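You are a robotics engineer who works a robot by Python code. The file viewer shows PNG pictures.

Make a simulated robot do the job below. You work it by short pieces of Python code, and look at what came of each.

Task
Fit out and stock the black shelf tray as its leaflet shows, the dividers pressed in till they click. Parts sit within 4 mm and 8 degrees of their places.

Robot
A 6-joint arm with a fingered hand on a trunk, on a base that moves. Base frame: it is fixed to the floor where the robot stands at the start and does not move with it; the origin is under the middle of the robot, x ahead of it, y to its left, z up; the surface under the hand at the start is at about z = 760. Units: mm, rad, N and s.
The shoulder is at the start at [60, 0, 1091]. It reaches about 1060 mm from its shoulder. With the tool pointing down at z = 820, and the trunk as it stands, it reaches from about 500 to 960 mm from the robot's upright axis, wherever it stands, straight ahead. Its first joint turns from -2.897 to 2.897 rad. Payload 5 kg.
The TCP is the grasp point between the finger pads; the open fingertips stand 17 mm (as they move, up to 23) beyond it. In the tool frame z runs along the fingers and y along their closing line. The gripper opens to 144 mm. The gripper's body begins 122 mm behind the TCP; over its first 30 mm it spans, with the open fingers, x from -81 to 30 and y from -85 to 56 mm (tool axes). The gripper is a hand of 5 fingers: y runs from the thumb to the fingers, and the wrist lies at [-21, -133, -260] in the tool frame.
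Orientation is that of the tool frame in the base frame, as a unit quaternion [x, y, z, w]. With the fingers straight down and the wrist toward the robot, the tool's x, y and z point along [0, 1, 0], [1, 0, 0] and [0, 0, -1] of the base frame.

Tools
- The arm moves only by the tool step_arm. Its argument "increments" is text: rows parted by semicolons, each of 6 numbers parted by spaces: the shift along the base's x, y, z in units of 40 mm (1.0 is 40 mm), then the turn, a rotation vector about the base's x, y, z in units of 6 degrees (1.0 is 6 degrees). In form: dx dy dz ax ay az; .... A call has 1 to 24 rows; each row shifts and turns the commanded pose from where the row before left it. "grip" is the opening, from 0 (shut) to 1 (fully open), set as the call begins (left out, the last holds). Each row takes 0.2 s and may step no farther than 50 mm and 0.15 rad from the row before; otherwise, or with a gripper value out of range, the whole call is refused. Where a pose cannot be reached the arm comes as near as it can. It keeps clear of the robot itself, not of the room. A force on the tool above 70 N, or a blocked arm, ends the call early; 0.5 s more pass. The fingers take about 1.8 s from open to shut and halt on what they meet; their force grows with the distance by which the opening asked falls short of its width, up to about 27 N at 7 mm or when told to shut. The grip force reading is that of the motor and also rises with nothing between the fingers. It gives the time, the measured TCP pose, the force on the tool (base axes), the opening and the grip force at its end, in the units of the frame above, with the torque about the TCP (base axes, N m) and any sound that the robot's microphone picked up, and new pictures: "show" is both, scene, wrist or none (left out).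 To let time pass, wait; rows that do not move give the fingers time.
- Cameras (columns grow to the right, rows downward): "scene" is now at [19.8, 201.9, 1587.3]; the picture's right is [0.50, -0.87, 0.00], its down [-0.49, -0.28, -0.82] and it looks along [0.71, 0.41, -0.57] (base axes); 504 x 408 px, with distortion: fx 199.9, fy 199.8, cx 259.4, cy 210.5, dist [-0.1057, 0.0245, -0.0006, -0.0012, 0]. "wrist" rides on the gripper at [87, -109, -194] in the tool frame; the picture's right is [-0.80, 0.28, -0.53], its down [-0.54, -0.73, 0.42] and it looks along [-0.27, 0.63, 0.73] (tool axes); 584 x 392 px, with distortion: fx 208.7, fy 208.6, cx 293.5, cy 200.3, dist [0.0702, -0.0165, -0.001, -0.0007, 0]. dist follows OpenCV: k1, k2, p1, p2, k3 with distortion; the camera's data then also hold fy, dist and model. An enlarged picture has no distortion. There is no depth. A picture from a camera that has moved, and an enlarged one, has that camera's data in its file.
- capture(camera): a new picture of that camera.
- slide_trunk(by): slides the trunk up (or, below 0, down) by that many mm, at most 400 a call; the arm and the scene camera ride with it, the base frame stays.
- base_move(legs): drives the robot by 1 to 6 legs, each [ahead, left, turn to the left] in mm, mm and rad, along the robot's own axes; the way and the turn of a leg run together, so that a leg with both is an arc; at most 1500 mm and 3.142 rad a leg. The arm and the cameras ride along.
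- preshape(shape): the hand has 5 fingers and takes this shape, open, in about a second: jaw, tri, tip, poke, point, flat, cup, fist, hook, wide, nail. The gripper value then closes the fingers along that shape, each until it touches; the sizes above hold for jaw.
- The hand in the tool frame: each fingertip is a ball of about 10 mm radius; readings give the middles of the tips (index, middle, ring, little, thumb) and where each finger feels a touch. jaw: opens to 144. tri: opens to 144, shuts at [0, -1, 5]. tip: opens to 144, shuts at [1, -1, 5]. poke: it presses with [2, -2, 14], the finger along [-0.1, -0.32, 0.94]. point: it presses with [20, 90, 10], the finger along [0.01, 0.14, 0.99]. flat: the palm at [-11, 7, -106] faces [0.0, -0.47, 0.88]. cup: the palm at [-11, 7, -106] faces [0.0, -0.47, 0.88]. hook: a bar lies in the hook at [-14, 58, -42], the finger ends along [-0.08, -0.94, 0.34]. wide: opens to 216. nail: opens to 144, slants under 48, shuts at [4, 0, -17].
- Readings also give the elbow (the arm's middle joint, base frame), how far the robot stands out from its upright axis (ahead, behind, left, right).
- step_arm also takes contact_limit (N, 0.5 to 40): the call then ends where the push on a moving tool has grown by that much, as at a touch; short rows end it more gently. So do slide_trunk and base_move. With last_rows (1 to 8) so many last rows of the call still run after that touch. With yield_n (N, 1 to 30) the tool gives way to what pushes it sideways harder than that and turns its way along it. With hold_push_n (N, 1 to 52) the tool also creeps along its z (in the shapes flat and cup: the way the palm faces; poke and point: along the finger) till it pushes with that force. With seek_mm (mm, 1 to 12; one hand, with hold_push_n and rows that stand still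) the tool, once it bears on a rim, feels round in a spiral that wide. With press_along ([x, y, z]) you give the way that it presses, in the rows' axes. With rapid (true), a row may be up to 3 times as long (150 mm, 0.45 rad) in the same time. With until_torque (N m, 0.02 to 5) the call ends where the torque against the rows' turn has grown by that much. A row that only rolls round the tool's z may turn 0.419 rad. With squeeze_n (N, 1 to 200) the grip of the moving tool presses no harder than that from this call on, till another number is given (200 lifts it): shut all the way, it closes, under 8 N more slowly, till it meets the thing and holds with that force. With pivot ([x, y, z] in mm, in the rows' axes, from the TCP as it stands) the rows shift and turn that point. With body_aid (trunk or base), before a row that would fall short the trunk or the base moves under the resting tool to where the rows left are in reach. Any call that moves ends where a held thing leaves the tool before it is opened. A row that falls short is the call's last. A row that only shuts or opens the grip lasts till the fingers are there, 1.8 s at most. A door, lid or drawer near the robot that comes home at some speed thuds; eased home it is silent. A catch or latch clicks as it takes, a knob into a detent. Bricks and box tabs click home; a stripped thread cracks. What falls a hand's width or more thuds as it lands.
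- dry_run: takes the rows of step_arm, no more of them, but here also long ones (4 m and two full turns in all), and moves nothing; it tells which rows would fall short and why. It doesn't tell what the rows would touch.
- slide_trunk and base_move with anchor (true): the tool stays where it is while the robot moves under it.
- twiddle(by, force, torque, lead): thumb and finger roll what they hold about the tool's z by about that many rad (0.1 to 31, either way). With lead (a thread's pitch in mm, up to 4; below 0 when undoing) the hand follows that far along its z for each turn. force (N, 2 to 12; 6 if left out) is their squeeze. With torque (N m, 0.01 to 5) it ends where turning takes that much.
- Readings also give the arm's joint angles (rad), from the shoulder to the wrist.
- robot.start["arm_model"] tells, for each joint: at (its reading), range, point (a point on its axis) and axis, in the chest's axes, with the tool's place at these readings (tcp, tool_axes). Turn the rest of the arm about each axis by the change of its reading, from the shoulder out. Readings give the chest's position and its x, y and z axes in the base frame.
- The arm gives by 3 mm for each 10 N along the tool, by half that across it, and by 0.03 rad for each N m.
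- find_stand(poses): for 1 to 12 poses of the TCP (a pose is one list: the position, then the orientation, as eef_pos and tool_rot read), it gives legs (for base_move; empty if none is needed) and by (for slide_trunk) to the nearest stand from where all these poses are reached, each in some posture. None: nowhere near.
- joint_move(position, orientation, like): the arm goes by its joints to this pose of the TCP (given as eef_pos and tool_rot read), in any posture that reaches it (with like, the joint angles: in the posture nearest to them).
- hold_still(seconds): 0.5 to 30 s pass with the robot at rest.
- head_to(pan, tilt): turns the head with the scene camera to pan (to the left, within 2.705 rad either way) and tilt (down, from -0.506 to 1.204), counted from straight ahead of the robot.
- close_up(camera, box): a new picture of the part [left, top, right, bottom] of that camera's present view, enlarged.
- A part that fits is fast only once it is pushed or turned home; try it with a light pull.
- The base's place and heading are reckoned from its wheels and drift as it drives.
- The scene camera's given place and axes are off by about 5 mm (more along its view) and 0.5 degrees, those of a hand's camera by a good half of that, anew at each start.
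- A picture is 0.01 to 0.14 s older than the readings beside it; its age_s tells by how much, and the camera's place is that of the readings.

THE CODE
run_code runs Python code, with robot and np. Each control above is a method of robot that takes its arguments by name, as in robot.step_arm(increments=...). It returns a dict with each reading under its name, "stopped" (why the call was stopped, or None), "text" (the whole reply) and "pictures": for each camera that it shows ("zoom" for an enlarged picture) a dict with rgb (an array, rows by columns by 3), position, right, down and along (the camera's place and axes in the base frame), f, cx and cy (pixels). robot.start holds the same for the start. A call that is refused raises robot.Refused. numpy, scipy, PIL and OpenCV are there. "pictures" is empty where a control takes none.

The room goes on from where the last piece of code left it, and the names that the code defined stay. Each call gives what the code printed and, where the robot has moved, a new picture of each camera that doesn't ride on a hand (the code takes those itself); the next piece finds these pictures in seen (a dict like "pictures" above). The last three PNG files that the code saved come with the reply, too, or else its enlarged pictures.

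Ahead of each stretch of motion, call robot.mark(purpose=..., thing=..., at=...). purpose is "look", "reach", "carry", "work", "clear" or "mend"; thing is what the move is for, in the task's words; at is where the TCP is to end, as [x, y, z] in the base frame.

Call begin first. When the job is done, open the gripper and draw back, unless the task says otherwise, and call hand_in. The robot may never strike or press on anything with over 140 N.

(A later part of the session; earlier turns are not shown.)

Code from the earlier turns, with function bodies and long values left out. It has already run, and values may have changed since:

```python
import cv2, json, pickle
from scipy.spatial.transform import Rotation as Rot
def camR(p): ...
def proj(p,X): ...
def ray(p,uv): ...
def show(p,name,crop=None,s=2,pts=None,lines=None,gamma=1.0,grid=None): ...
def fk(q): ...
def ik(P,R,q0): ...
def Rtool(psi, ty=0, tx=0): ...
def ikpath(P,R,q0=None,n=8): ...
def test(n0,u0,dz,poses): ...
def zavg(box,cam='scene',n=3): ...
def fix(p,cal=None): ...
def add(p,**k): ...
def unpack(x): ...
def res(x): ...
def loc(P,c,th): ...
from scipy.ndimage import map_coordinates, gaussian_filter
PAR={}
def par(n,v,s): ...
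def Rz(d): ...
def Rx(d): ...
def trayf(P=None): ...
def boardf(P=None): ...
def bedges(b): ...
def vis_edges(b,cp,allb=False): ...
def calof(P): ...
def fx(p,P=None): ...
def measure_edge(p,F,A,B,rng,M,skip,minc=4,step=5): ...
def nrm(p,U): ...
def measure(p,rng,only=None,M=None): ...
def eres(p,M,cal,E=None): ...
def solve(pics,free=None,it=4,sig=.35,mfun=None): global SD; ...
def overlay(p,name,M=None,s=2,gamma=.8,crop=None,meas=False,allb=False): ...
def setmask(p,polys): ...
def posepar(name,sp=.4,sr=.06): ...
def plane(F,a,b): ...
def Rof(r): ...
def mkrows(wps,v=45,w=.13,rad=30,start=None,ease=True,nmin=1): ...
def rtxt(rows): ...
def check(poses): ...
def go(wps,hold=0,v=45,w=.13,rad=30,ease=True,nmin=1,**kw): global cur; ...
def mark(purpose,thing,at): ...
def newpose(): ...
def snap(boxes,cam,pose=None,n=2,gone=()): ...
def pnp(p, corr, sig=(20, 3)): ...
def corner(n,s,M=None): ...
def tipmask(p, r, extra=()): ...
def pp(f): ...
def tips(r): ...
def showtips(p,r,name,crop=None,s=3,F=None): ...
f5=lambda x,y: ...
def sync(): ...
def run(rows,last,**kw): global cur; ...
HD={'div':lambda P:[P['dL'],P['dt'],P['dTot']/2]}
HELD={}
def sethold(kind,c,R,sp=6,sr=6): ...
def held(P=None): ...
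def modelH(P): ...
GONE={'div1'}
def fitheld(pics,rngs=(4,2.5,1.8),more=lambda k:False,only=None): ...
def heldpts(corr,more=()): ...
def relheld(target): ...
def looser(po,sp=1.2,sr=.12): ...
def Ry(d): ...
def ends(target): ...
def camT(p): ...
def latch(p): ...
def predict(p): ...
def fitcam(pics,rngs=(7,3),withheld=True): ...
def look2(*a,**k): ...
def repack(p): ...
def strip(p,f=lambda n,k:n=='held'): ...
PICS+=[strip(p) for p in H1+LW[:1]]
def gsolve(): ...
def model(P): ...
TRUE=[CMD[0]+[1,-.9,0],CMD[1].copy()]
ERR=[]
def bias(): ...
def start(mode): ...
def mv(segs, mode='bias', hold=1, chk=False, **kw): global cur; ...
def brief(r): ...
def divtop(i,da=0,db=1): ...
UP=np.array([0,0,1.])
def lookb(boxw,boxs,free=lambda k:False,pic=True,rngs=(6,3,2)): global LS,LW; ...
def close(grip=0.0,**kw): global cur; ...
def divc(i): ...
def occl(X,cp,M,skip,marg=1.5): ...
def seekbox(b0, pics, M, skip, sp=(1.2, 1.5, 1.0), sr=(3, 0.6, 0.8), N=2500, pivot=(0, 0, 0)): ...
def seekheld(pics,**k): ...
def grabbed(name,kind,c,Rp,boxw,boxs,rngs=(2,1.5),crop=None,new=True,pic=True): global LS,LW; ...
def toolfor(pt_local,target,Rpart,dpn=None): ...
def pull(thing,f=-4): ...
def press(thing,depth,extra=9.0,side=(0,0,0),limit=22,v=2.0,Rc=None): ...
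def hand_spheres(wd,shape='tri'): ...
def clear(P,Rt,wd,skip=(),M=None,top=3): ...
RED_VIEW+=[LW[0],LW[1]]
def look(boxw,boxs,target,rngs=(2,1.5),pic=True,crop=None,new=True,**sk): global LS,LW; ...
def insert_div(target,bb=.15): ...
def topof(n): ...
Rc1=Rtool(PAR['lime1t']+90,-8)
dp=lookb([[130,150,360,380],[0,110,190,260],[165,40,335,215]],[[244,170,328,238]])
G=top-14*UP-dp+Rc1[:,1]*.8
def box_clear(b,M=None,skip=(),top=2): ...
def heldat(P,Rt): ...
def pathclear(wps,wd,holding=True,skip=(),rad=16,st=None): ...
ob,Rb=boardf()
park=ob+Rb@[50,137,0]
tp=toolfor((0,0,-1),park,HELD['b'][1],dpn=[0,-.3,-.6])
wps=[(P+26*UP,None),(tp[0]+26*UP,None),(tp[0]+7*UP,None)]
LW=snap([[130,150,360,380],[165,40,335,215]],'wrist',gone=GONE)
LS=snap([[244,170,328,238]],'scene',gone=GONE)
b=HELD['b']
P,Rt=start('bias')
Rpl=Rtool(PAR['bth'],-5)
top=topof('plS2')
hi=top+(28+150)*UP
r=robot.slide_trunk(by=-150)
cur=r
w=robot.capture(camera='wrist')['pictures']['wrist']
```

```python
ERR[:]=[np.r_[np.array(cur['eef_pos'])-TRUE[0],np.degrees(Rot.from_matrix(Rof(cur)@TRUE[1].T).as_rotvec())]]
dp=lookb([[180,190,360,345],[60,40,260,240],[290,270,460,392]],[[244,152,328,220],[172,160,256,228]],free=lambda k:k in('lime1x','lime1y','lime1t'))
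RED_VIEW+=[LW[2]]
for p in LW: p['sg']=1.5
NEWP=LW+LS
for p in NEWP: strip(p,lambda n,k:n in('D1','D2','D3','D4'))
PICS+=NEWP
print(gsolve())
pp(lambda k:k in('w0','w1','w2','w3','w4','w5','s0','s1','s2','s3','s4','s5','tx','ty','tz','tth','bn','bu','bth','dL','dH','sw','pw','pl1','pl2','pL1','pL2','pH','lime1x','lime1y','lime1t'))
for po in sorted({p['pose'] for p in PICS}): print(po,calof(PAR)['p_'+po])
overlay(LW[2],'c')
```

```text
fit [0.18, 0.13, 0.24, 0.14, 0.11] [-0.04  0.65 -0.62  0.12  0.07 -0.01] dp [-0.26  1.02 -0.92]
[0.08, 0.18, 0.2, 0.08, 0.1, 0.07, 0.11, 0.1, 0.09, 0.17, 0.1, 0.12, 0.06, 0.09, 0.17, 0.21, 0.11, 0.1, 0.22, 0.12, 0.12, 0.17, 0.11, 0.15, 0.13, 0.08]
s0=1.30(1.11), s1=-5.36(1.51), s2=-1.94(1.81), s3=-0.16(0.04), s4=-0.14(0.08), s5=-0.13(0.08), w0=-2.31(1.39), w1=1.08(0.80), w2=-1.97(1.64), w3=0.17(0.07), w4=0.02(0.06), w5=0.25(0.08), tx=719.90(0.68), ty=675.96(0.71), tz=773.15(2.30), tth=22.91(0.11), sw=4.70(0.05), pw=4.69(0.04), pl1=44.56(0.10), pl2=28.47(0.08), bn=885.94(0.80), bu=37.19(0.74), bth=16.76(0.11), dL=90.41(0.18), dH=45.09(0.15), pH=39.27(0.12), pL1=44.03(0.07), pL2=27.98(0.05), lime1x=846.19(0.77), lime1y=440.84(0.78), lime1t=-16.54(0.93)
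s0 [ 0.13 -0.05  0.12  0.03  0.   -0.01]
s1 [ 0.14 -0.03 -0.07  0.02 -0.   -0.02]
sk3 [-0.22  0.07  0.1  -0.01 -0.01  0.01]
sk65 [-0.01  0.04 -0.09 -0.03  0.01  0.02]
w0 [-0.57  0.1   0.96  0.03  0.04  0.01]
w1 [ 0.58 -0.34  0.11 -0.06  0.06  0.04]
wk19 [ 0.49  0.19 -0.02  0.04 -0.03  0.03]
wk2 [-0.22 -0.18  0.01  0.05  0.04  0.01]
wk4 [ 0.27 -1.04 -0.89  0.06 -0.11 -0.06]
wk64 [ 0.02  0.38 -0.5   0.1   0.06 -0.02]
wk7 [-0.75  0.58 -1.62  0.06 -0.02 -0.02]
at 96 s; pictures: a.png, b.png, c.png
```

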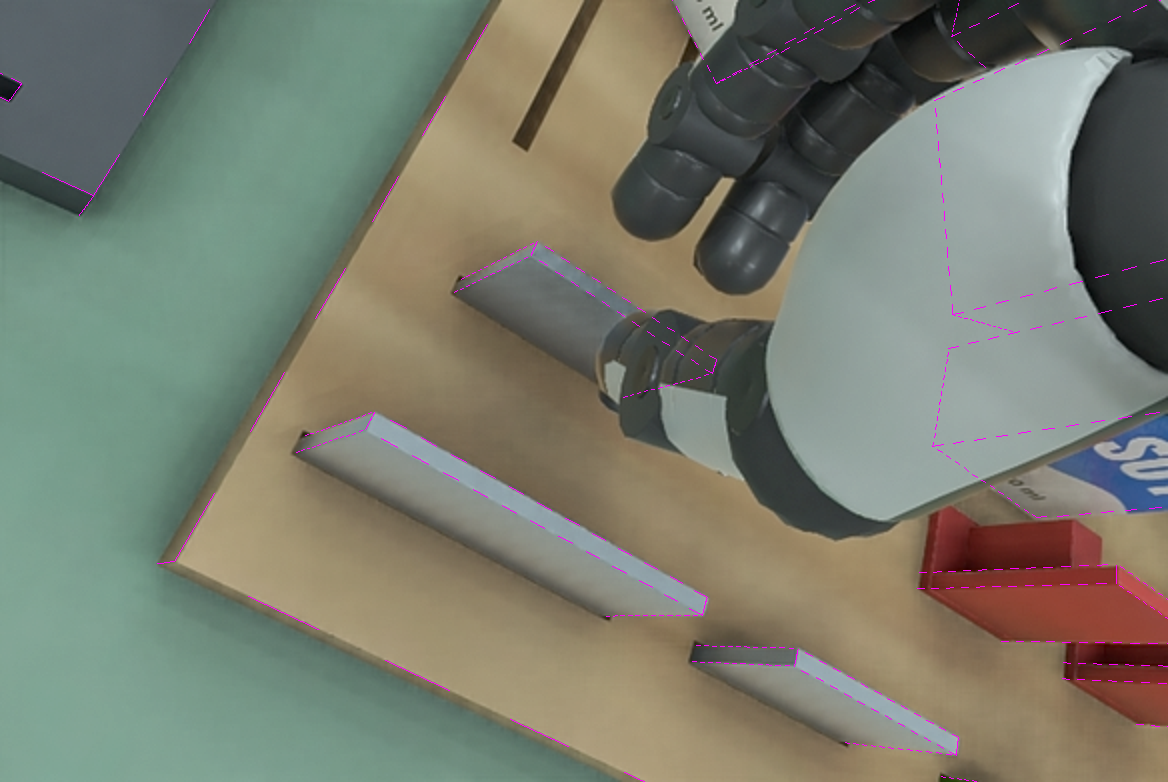

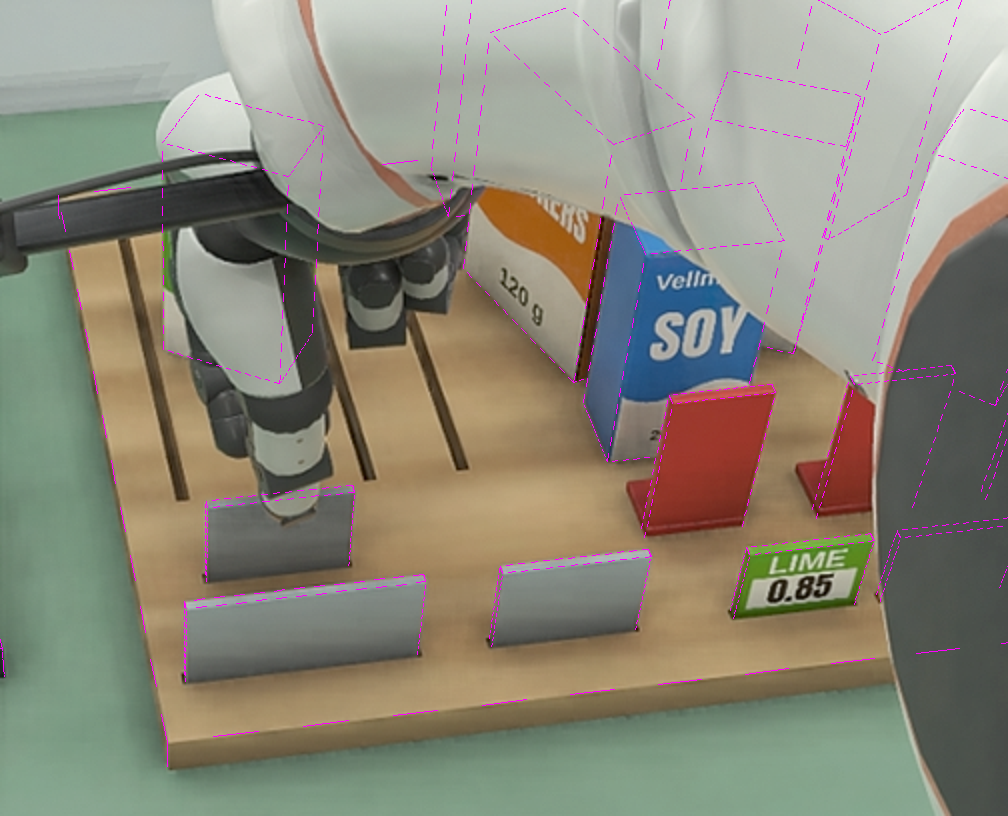

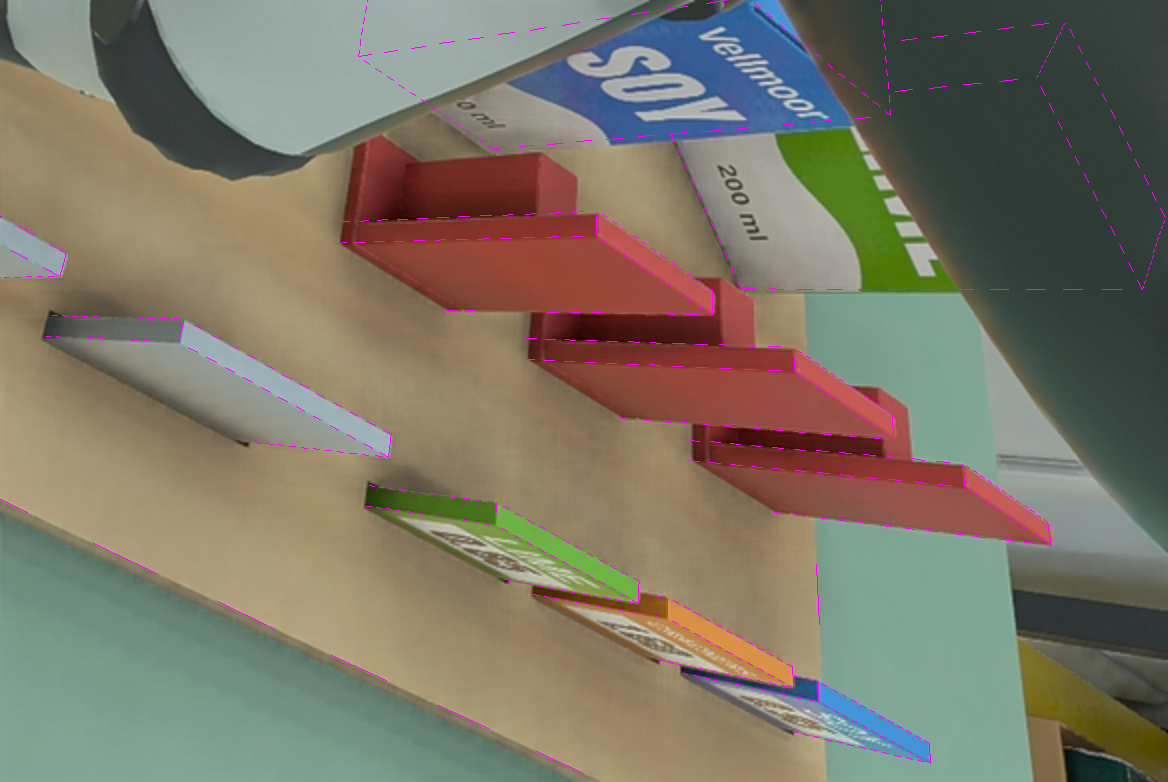

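```python
par('pTot',48.8,2)
HD['pS']=lambda P:[P['pt'],P['pL2'],P['pTot']/2];HD['pL']=lambda P:[P['pt'],P['pL1'],P['pTot']/2]
def dpof(p):
    d=calof(PAR)['p_'+p['pose']];return d[:3]+np.cross(np.radians(d[3:]),np.array(cur['eef_pos'])-np.array(p['position']))
dp=HELD['dp']=dpof(LW[0]);ob,Rb=boardf();top=topof('plS2')
G=top-7*UP-dp+Rb@[1.2,0,0]
mark('reach','first short front plate',G)
mv([([(G,Rpl)],dict(v=14))],mode='meas',hold=0)
close()
def platec(n,tot): return topof(n)-tot/2*UP,boardf()[1]
BWP=[[200,190,330,310],[60,60,260,260]]
grabbed('plS2','pS',*platec('plS2',PAR['pTot']),BWP,[[244,165,312,220]])
```

```text
t=96.9 stop=None pos=[713.8, 409.1, 802.2] F=[0.0, 0.2, 0.1] T=[-0.02, 0.0, 0.02] w=14.1 gf=0.0
   off target [-0.12 -0.06 -1.79] [-0.13 -0.18 -0.02] err [-3.73 -0.47  2.24  0.39 -0.45 -0.25] 4 rows
t=98.4 stop=None pos=[713.6, 409.1, 802.0] F=[-0.6, 0.1, 0.7] T=[-0.01, 0.02, -0.01] w=0.1 gf=27.1 mean force=[-0.11, -0.16, 0.21] touch=[[12.9, 2.2, 4.9], [-12.1, 2.0, 4.7], None, None, [1.6, -2.5, 3.9]]
seek [ 2.25 -0.05 -0.72 -0.16  2.96 -0.99]
fit [0.3, 0.14, 0.23] held edges [[9, 11], [9, 11], [8, 9, 11]] sd [0.61 0.15 1.5  0.4  1.23 0.9 ]
   sk67 [-0.22 -0.07 -0.07  0.    0.02  0.01]
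   wk66 [ 0.34  0.98 -1.64 -0.05  0.11  0.2 ]
held moved [ 2.38 -0.23 -0.73] [-0.82  3.98 -1.43] in tool [ 0.61  0.92 15.07] dp [ 0.23  1.31 -1.84]
at 98 s; pictures: scene, a.png, b.png
```

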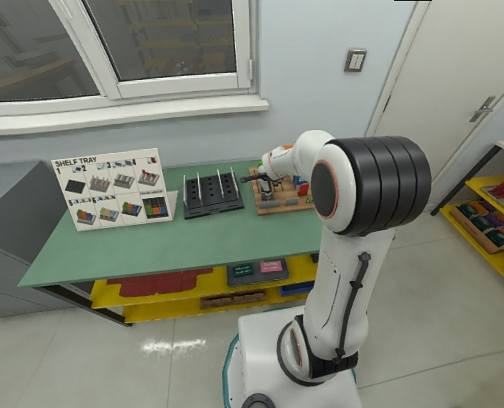

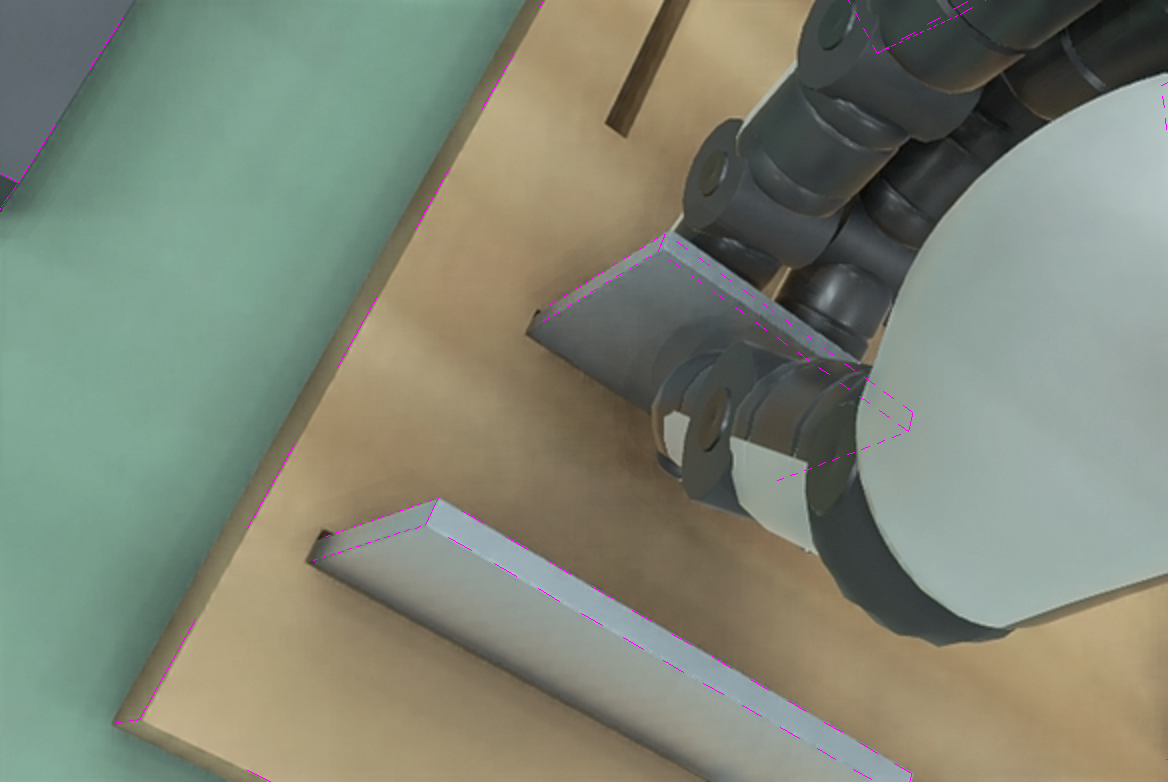

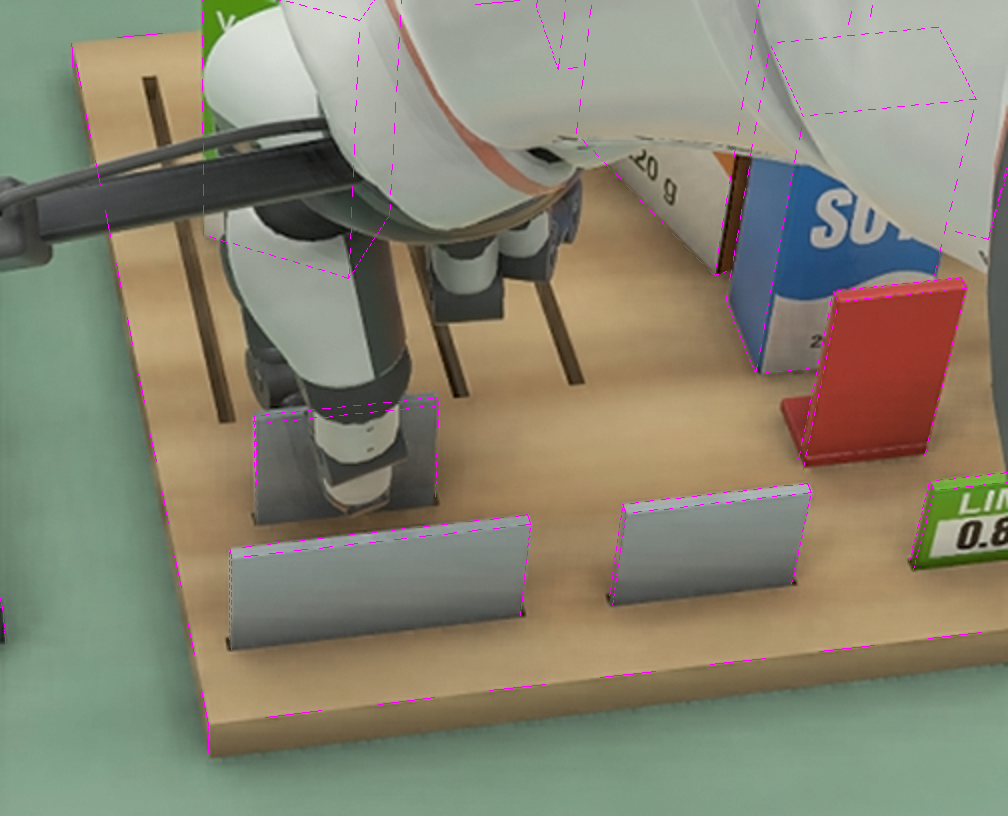

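```python
def hand_now(r):
    T=np.array(r['fingertips']);S=[]
    def chain(pts):
        for (a,ra),(b,rb) in zip(pts[:-1],pts[1:]):
            for t in np.linspace(0,1,7): S.append(np.r_[np.array(a)*(1-t)+np.array(b)*t,ra*(1-t)+rb*t])
    k=-T[4,1]-21
    chain([(T[4]+[0,-1,2],10.5),((1,-36-k*.72,-22),13),((3,-44-k*.45,-52),14),((5,-42-k*.3,-72),19.5),((6,-41-k*.15,-100),20),((8,-42,-128),18)])
    for t in T[:2]:
        if t[2]>-40:
            k=t[1]-20;chain([(t+[0,0,1],9.5),((t[0]+1,33+k*.9,-9),10),((t[0]+2,46+k*.7,-32),11),((t[0]+2,44,-100),12)])
    for x in(12,-20,-55): chain([((x,32,-118),20),((x*.6-8,-55,-175),26)])
    chain([((-21,-70,-190),42),((-21,-133,-260),55)])
    return np.array(S)
_tipmask=tipmask
def tipmask(p,r):
    _tipmask(p,r);S=hand_now(r)
    if p['cam']=='s': S=np.vstack([S]+[np.r_[np.array([87,-109,-194])*(1-t)+np.array([20,-85,-200])*t,22 if t<.2 else 12][None] for t in np.linspace(0,1,8)])
    p['hs']=(np.array(r['eef_pos'])+S[:,:3]@Rof(r).T,S[:,3])
def handocc(p,F,X,marg=1.2):
    C,rad=p['hs']
    if p['cam']=='w':
        d=calof(PAR)['p_'+p['pose']];n0=np.array(p['position']);C=C+d[:3]+np.cross(np.radians(d[3:]),C-n0)
    v=X-F['position'];L=np.linalg.norm(v,axis=1);v=v/L[:,None];c=C-F['position'];t=v@c.T
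    d2=(c**2).sum(1)[None]-t**2
    return ((d2<(rad+marg)[None]**2)&(t<L[:,None]-1)&(t>0)).any(1)
import inspect
def masked(p,F,X,U,skip):
    if skip=='held' and 'hs' in p: return handocc(p,F,X)
    if 'mask' not in p: return np.zeros(len(X),bool)
    H,W=p['rgb'].shape[:2];ui=np.clip(U.round().astype(int),0,[W-1,H-1]);return p['mask'][ui[:,1],ui[:,0]]
def measure_edge(p,F,A,B,rng,M,skip,minc=4,step=5):
    if 'sm' not in p: p['sm']=[gaussian_filter(p['rgb'][...,i].astype(float),.6) for i in range(3)]
    cp=F['position']
    if min((A-cp)@F['along'],(B-cp)@F['along'])<20: return None
    ab=proj(F,[A,B]);L=np.linalg.norm(ab[1]-ab[0])
    if L<7 or L>4000: return None
    if skip=='held': step=3;minc=2.5
    n=int(min(max(L/step,3),120)); mg=min(2.5/L,.3); t=np.linspace(mg,1-mg,n); X=A+(B-A)*t[:,None]
    U=proj(F,X); H,W=p['rgb'].shape[:2]
    ok=(U[:,0]>rng+2)&(U[:,0]<W-rng-3)&(U[:,1]>rng+2)&(U[:,1]<H-rng-3)
    if ok.sum()<3: return None
    ok&=~occl(X,cp,M,skip)&~masked(p,F,X,U,skip)
    if ok.sum()<3: return None
    T=proj(F,X+(B-A)*1e-3)-U;T/=np.linalg.norm(T,axis=1)[:,None];N=np.c_[-T[:,1],T[:,0]]
    U,T,N=U[ok],T[ok],N[ok]; s=np.arange(-rng-.75,rng+.76,.25)
    pr=0
    for dt in(-1.2,0,1.2):
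        G=U[:,None]+N[:,None]*s[None,:,None]+T[:,None]*dt
        pr=pr+np.stack([map_coordinates(c_,[G[...,1],G[...,0]],order=3,prefilter=False) for c_ in p['sm']],-1)/3
    g=np.linalg.norm(pr[:,4:]-pr[:,:-4],axis=-1); s=s[2:-2]
    gw=g*np.exp(-.5*(s/(1.2*rng))**2)
    pk=np.zeros_like(g,bool);pk[:,1:-1]=(g[:,1:-1]>=g[:,:-2])&(g[:,1:-1]>=g[:,2:])
    k=np.argmax(gw*pk,1);i=np.arange(len(k));good=pk[i,k]&(g[i,k]>minc);k=np.clip(k,1,len(s)-2)
    den=g[i,k-1]-2*g[i,k]+g[i,k+1];off=s[k]+.25*.5*(g[i,k-1]-g[i,k+1])/np.where(abs(den)>1e-9,den,-1)
    if good.sum()<max(3,.5*len(k)): return None
    return (U+N*off[:,None])[good]
def seekbox(b0,pics,M,skip,sp=(1.2,1.5,1.0),sr=(3,.6,.8),N=3000,pivot=(0,0,0)):
    rs=np.random.RandomState(0);S=[]
    for p in pics:
        F=fx(p);Mp={k:v for k,v in M.items() if k not in p.get('gone',())}
        if 'gr' not in p:
            im=p['rgb'].astype(np.float32);p['gr']=[np.stack([gaussian_filter(im[...,i],1.0,order=o_) for i in range(3)],-1) for o_ in((0,1),(1,0))]
        A,B=bedges(b0);L=[];Nn=[]
        for k in vis_edges(b0,F['position']):
            ab=proj(F,[A[k],B[k]]);ln=np.linalg.norm(ab[1]-ab[0])
            if ln<3: continue
            t=np.linspace(.05,.95,int(np.clip(ln/7,2,16)));X=A[k]+(B[k]-A[k])*t[:,None];U=proj(F,X);H,W=p['rgb'].shape[:2]
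            ok=(U[:,0]>8)&(U[:,0]<W-8)&(U[:,1]>8)&(U[:,1]<H-8)&~occl(X,F['position'],Mp,skip)&~masked(p,F,X,U,skip)
            d=(ab[1]-ab[0])/ln
            for x in X[ok]: L.append(b0[1].T@(x-b0[0]));Nn.append([-d[1],d[0]])
        if L: S.append((p,F,np.array(L),np.array(Nn)))
    pv=np.array(pivot)*b0[2]
    def score(D):
        Rr=Rot.from_rotvec(np.radians(D[:,3:])).as_matrix();tot=0
        for p,F,L,Nn in S:
            X=b0[0]+(np.einsum('nij,mj->nmi',Rr,L-pv)+pv+D[:,None,:3])@b0[1].T
            c=(X-F['position'])@camR(F).T;u=c[...,0]/c[...,2]*F['f']+F['cx'];v=c[...,1]/c[...,2]*F['f']+F['cy']
            gx,gy=[cv2.remap(g,u.astype(np.float32),v.astype(np.float32),cv2.INTER_LINEAR) for g in p['gr']]
            tot=tot+np.sqrt(np.linalg.norm(gx*Nn[None,:,0,None]+gy*Nn[None,:,1,None],axis=-1)+.5).sum(1)
        return tot
    sg=np.r_[sp,sr];D=rs.randn(N,6)*sg;D[0]=0
    for f in(.5,.35,.2,.1,.05):
        sc=score(D)-.5*((D/sg)**2).sum(1);top=D[np.argsort(-sc)[:40]];D=np.vstack([top,np.repeat(top,30,0)+rs.randn(1200,6)*sg*f])
    d=D[np.argmax(score(D)-.5*((D/sg)**2).sum(1))];Rr=Rot.from_rotvec(np.radians(d[3:])).as_matrix()
    return b0[0]+b0[1]@(d[:3]+pv-Rr@pv),b0[1]@Rr,d
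for p in LW+LS: tipmask(p,cur)
grabbed('plS2','pS',*platec('plS2',PAR['pTot']),None,None,new=False,pic=False)
def occview(p,name,crop=None,s=2):
    F=fx(p);H,W=p['rgb'].shape[:2];uu,vv=np.meshgrid(np.arange(0,W,2),np.arange(0,H,2));X=F['position']+ray(F,np.c_[uu.ravel(),vv.ravel()])*np.linalg.norm(held()[0]-F['position'])
    m=cv2.resize(handocc(p,F,X).reshape(uu.shape).astype(np.uint8),(W,H))>0
    q=dict(p);q['rgb']=(p['rgb']*(1-.25*m[...,None]*np.array([1,0,1]))).astype(np.uint8);overlay(q,name,M=modelH(PAR),crop=crop,s=s)
occview(LW[0],'a');occview(LS[0],'b')
```

```text
seek [ 3.06 -0.32  1.33 -1.69  3.55 -0.76]
fit [0.23, 0.14, 0.25] held edges [[3, 5, 7, 9, 11], [5, 7, 9, 11], [5, 7, 8, 9, 11]] sd [0.3  0.1  0.41 0.23 0.67 0.34]
   sk67 [-0.25 -0.07 -0.04 -0.01  0.01  0.01]
   wk66 [ 0.34  0.96 -1.65 -0.04  0.11  0.2 ]
held moved [ 2.91 -0.13  1.01] [-1.05  4.25 -0.52] in tool [ 0.55  1.46 13.31] dp [ 0.23  1.31 -1.86]
at 98 s; pictures: a.png, b.png
```

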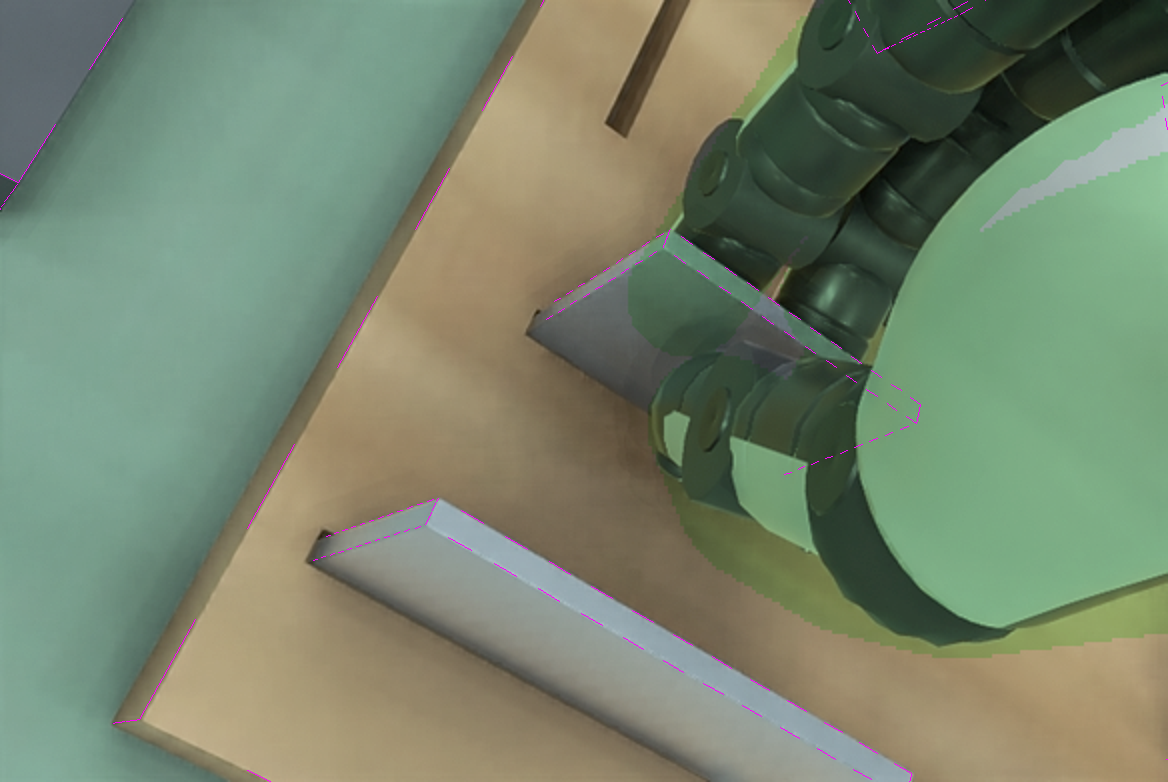

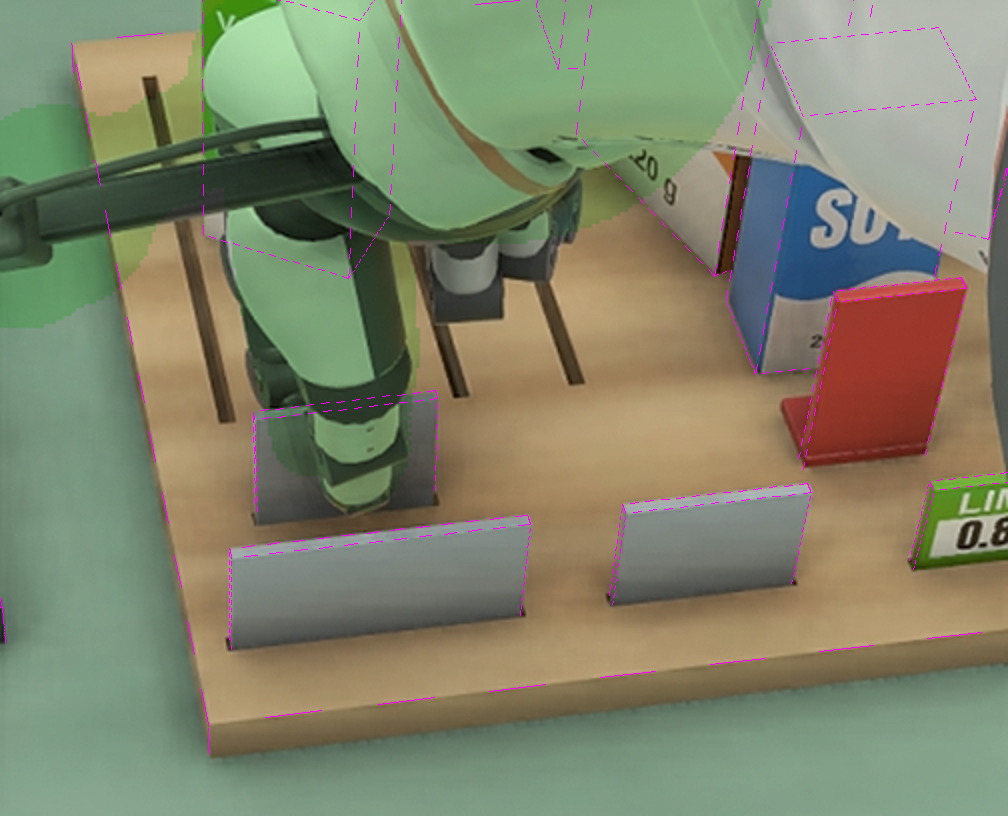

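```python
o,R=trayf();sl=model(PAR)['pslot1'][0]
tp=toolfor((0,0,-1),sl+7*UP,R@Rx(-1.5)@Rz(1.2),dpn=[0,.8,-1.2]);print(tp[0])
P=start('bias')[0];wps=[(np.r_[P[:2],858],None),(np.r_[tp[0][:2],860],tp[1]),tp]
pathclear(wps,2,st=[P+18*UP,start('bias')[1]])
mark('carry','first short front plate',tp[0])
mv([([(P+18*UP,None)],dict(v=9,ease=False)),(wps,dict(v=38,rad=16))],chk=True)
HELD['dp']=np.array([0,.8,-1.2]);BWP=[[200,190,330,310],[110,110,340,340]];BS=[[172,160,256,228]]
look(BWP,BS,'pslot1',sp=(1.5,1,1.2),sr=(1.5,3,2),N=5000)
```

```text
[611.16 720.07 818.89]
hand [(7.1, 'D1'), (8.6, 'D2'), (26.5, 'D3'), (28.2, 'D4')] part [(7.5, 'tray'), (8.1, 'D2'), (9.4, 'D1'), (18.5, 'D3')]
ik err 0.0 min [-0.63  0.12  1.72 -0.99  0.36  0.05] max [-0.02  0.38  2.01 -0.33  0.69  0.93] step [0.08 0.05 0.06 0.09 0.05 0.13]
t=101.8 stop=None pos=[612.3, 720.2, 816.8] F=[-0.4, -0.4, 0.1] T=[-0.02, 0.01, 0.03] w=0.1 gf=27.3 touch=[[13.5, 1.9, 5.1], [-10.9, 1.9, 4.5], None, None, [2.4, -2.2, 3.8]]
   off target [ 1.14  0.13 -2.09] [0.14 0.31 0.27] err [-2.54 -0.3   1.05  0.67  0.02  0.06] 15 rows
seek [ 0.3   0.2  -1.16  0.9   1.74  1.07]
fit [0.2, 0.14, 0.19] held edges [[2, 4, 5, 7, 9, 11], [4, 5, 7, 9, 11], [4, 5, 7, 8, 9, 10]] sd [0.26 0.07 0.34 0.16 0.18 0.25]
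   sk69 [-0.03  0.02 -0.13 -0.01  0.03  0.01]
   wk68 [-0.11  2.13 -0.22 -0.15 -0.02  0.02]
held bottom rel pslot1 [-0.16  2.84  3.91] rot xyz [-0.43  2.38  2.34]
  end -1 [0.98 2.87 4.1 ]
  end 1 [-1.31  2.82  3.73]
   moved in hand [ 0.32  0.13 -1.24] [1.16 1.88 1.1 ] dp [-0.03  1.72 -0.04]
at 102 s; pictures: scene, a.png, b.png
```

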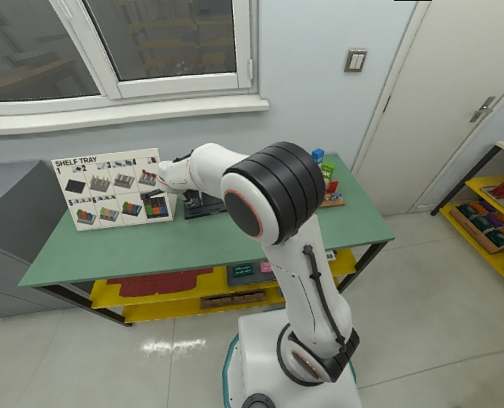

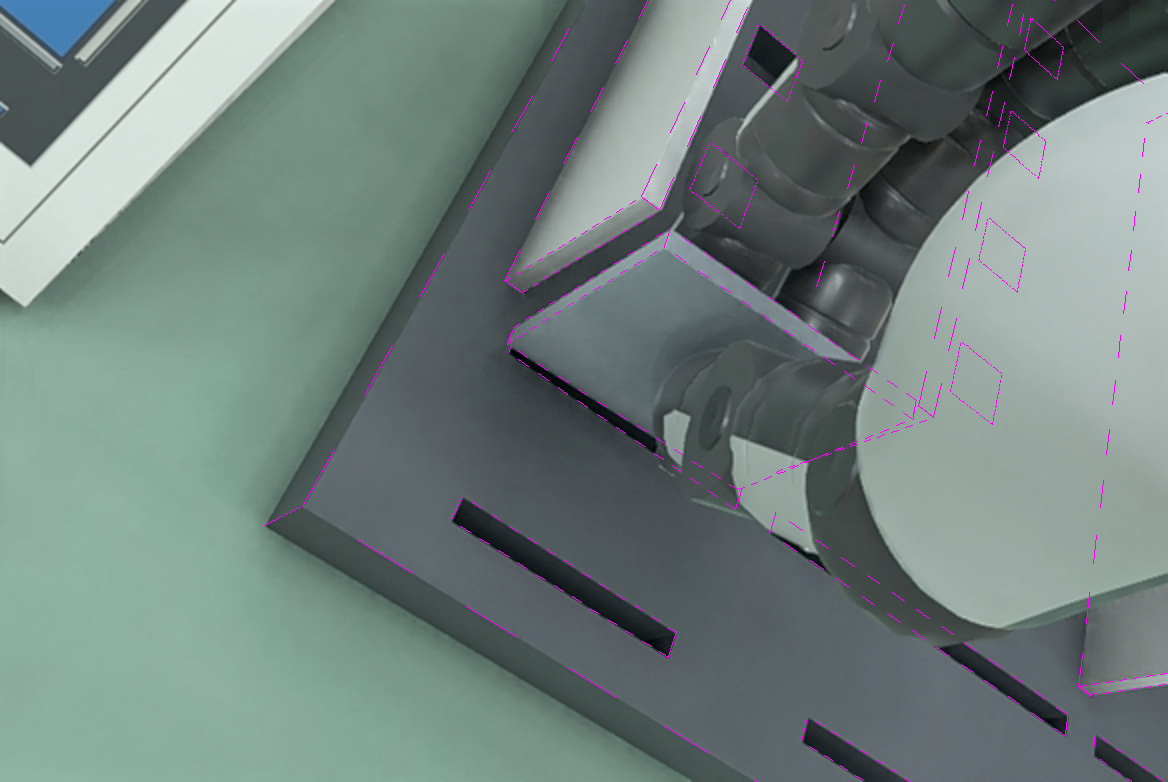

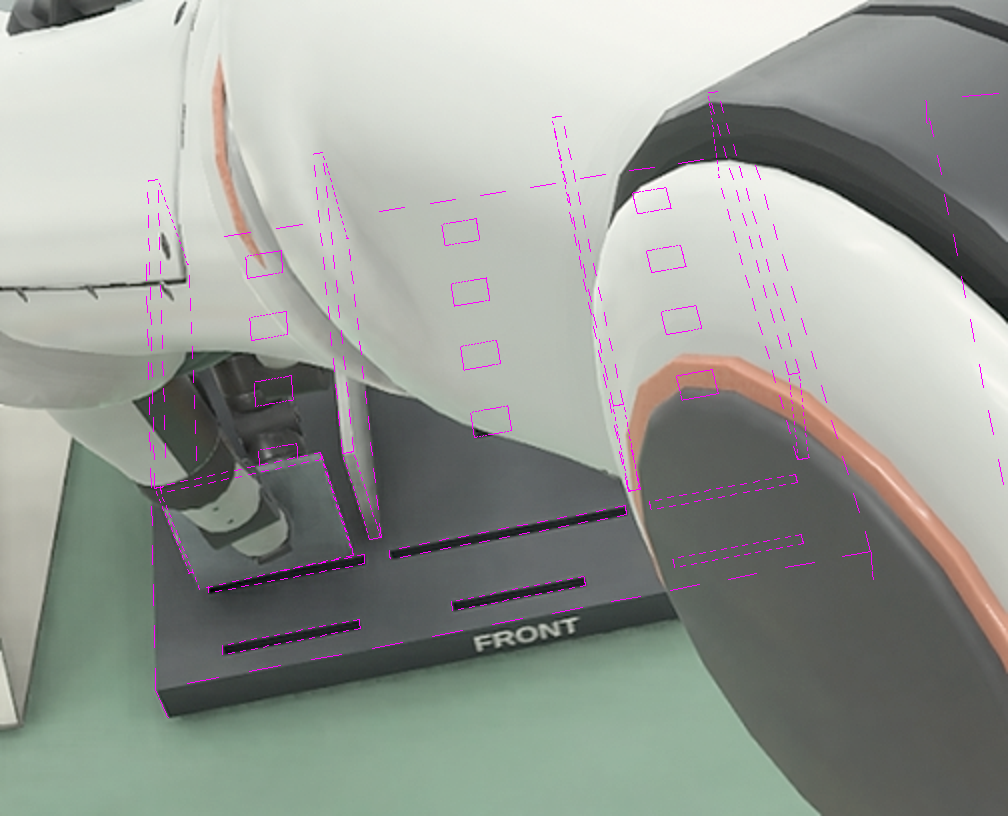

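```python
fitheld(LW+LS,(1.8,1.4),more=lambda k:k=='pTot');print(PAR['pTot'],SD['pTot']);relheld('pslot1');ends('pslot1');latch(LW[0])
overlay(LS[0],'b',M=modelH(PAR),crop=[60,200,210,320],s=6,gamma=.6);overlay(LW[0],'a',M=modelH(PAR),crop=[230,80,450,280],s=4,gamma=.6)
```

```text
fit [0.19, 0.13, 0.15] held edges [[2, 4, 5, 7, 9, 11], [4, 5, 7, 9, 11], [4, 5, 7, 8, 9, 10]] sd [0.26 0.08 0.34 0.16 0.48 0.3 ]
   sk69 [-0.03  0.02 -0.11 -0.02  0.03  0.01]
   wk68 [-0.12  2.16 -0.22 -0.16 -0.02  0.02]
49.27223105788778 0.47195612187870434
held bottom rel pslot1 [-0.03  2.74  3.68] rot xyz [-0.61  1.97  2.14]
  end -1 [1.02 2.76 3.97]
  end 1 [-1.08  2.72  3.4 ]
at 102 s; pictures: b.png, a.png
```

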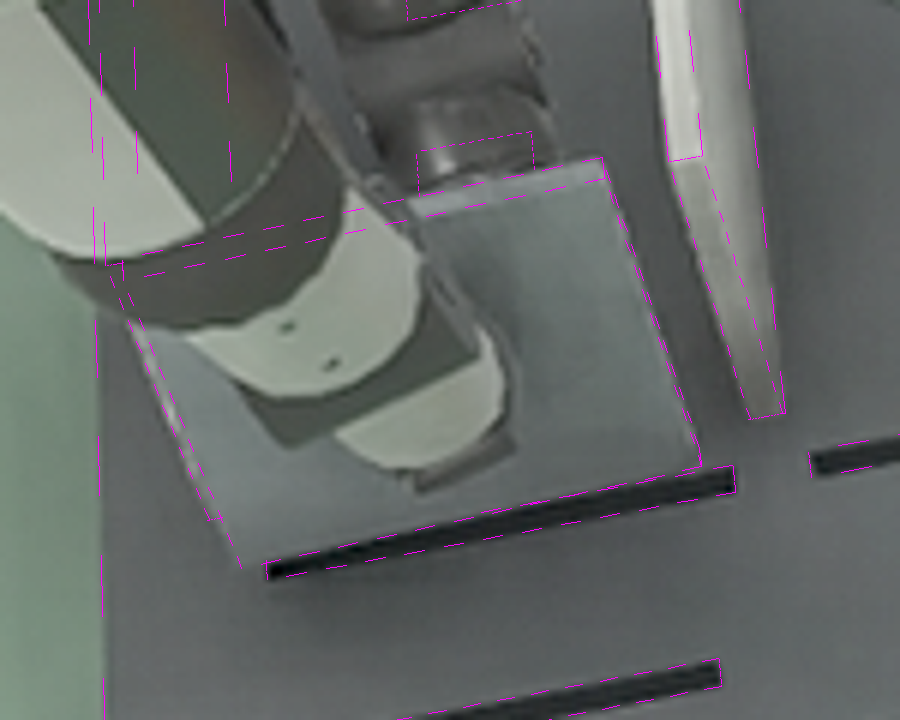

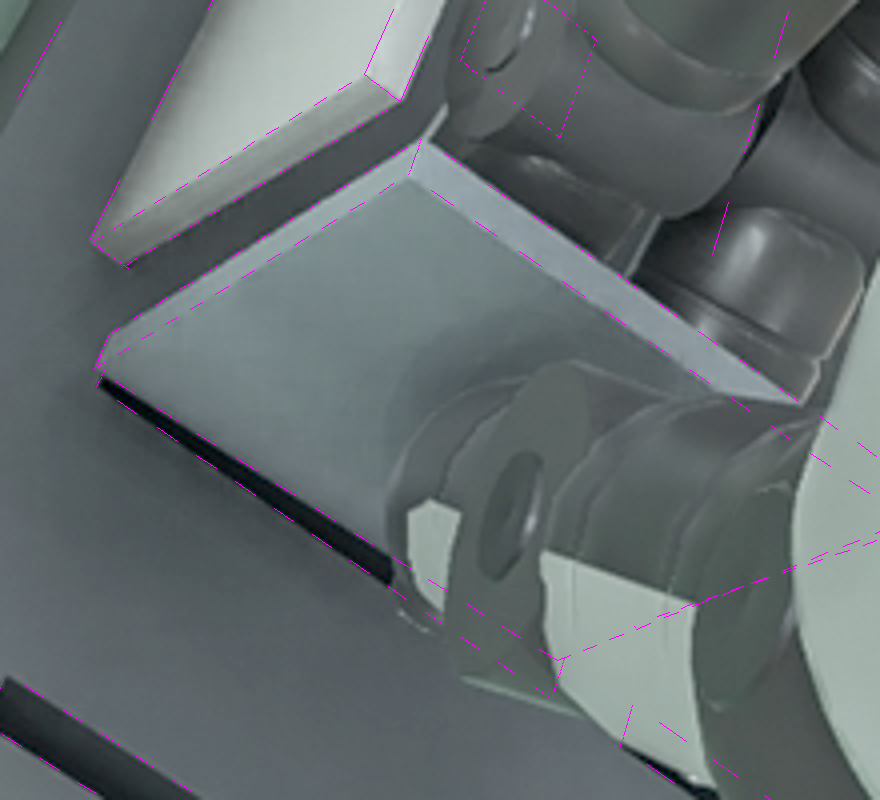

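```python
Lp=PAR['pL2'];t0=toolfor((0,1,-1),sl+R@[0,Lp-.8,2.0],R@Rx(-3))
mark('work','first short front plate into its slot',toolfor((0,0,-1),sl-5*UP,R)[0])
mv([([t0],dict(v=2.5,w=.025,ease=False))],mode='meas')
look(BWP,BS,'pslot1',pic=False,sp=(.6,.6,.6),sr=(.8,1,.8))
```

```text
t=102.7 stop=None pos=[612.1, 717.6, 817.2] F=[0.6, 0.0, 0.2] T=[0.01, 0.01, -0.02] w=0.0 gf=27.1 touch=[[13.7, 2.0, 5.2], [-10.9, 1.4, 3.3], None, None, [1.4, -2.4, 3.9]]
   off target [ 0.38 -0.43  0.68] [-0.13 -0.3  -0.25] err [-2.16 -0.73  1.73  0.53 -0.31 -0.16] 4 rows
seek [ 0.31  0.08 -0.11 -0.19 -0.1   0.63]
fit [0.17, 0.14, 0.13] held edges [[2, 3, 4, 5, 7, 9, 11], [4, 5, 7, 9, 11], [4, 5, 7, 8, 9, 10]] sd [0.7  0.14 0.83 0.14 0.25 0.25]
   wk70 [ 0.08  3.55  0.34 -0.15 -0.05 -0.04]
   sk71 [-0.03  0.01 -0.14 -0.02  0.03  0.  ]
held bottom rel pslot1 [ 0.66 -0.71  4.18] rot xyz [-2.93 -0.39 -0.09]
  end -1 [ 0.61 -0.67  5.61]
  end 1 [ 0.7  -0.75  2.74]
   moved in hand [-0.21  0.22  0.27] [ 0.12 -0.08 -0.  ] dp [0.17 3.01 0.61]
at 103 s; pictures: scene, z.png
```

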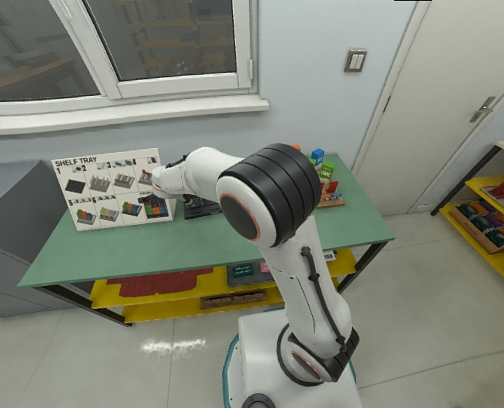

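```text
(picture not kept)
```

```python
def insert_plate(target,Lp,tilt=3.,aa=0,deep=5.,lim=5):
    o,R=trayf();sl=model(PAR)[target][0]
    t0=toolfor((0,1,-1),sl+R@[aa,Lp-.7,1.2],R@Rx(-tilt))
    t1=toolfor((0,1,-1),sl+R@[aa,Lp-.6,-1.6],R@Rx(-tilt))
    t2=toolfor((0,1,-1),sl+R@[aa,Lp+.4,-2.4],R@Rx(-tilt*.9))
    t3=toolfor((0,0,-1),sl+R@[aa,.3,-deep],R)
    return mv([([t0],dict(v=2.2,w=.02,ease=False)),([t1],dict(v=1.6,ease=False)),([t2,t3],dict(v=1.8,w=.02,rad=0,ease=False))],mode='meas',contact_limit=lim)
insert_plate('pslot1',Lp,aa=-.1)
look(BWP,BS,'pslot1',crop=[60,190,230,330],sp=(1,.6,.8),sr=(1.5,1.5,.8))
```

```text
t=104.7 stop=None pos=[612.5, 717.3, 807.8] F=[0.4, 0.2, -0.3] T=[0.01, -0.05, -0.02] w=0.0 gf=26.9 touch=[[13.3, 2.6, 5.5], [-11.2, 2.5, 4.3], None, None, [1.3, -2.3, 4.1]]
   off target [ 0.43  0.87 -0.25] [-0.04 -0.01  0.  ] err [-1.73  0.14  1.47  0.49 -0.3  -0.18] 8 rows
seek [ 0.61 -0.24  0.18 -1.16 -1.56  0.13]
fit [0.14, 0.21, 0.22] held edges [[5, 7, 9, 11], [5, 7, 9, 11], [5, 7, 8, 10]] sd [0.86 0.18 0.92 0.24 0.83 0.46]
   wk72 [ 1.89 -0.44 -0.92  0.08  0.11 -0.02]
   sk73 [-0.07  0.03 -0.04  0.    0.02  0.02]
held bottom rel pslot1 [ 1.24 -4.6  -5.15] rot xyz [-0.87 -1.51 -0.28]
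  end -1 [ 1.09 -4.6  -4.73]
  end 1 [ 1.38 -4.6  -5.57]
   moved in hand [ 0.32 -0.2   0.26] [-0.96 -1.55 -0.37] dp [ 1.53 -0.24 -1.3 ]
at 105 s; pictures: scene, a.png, b.png
```

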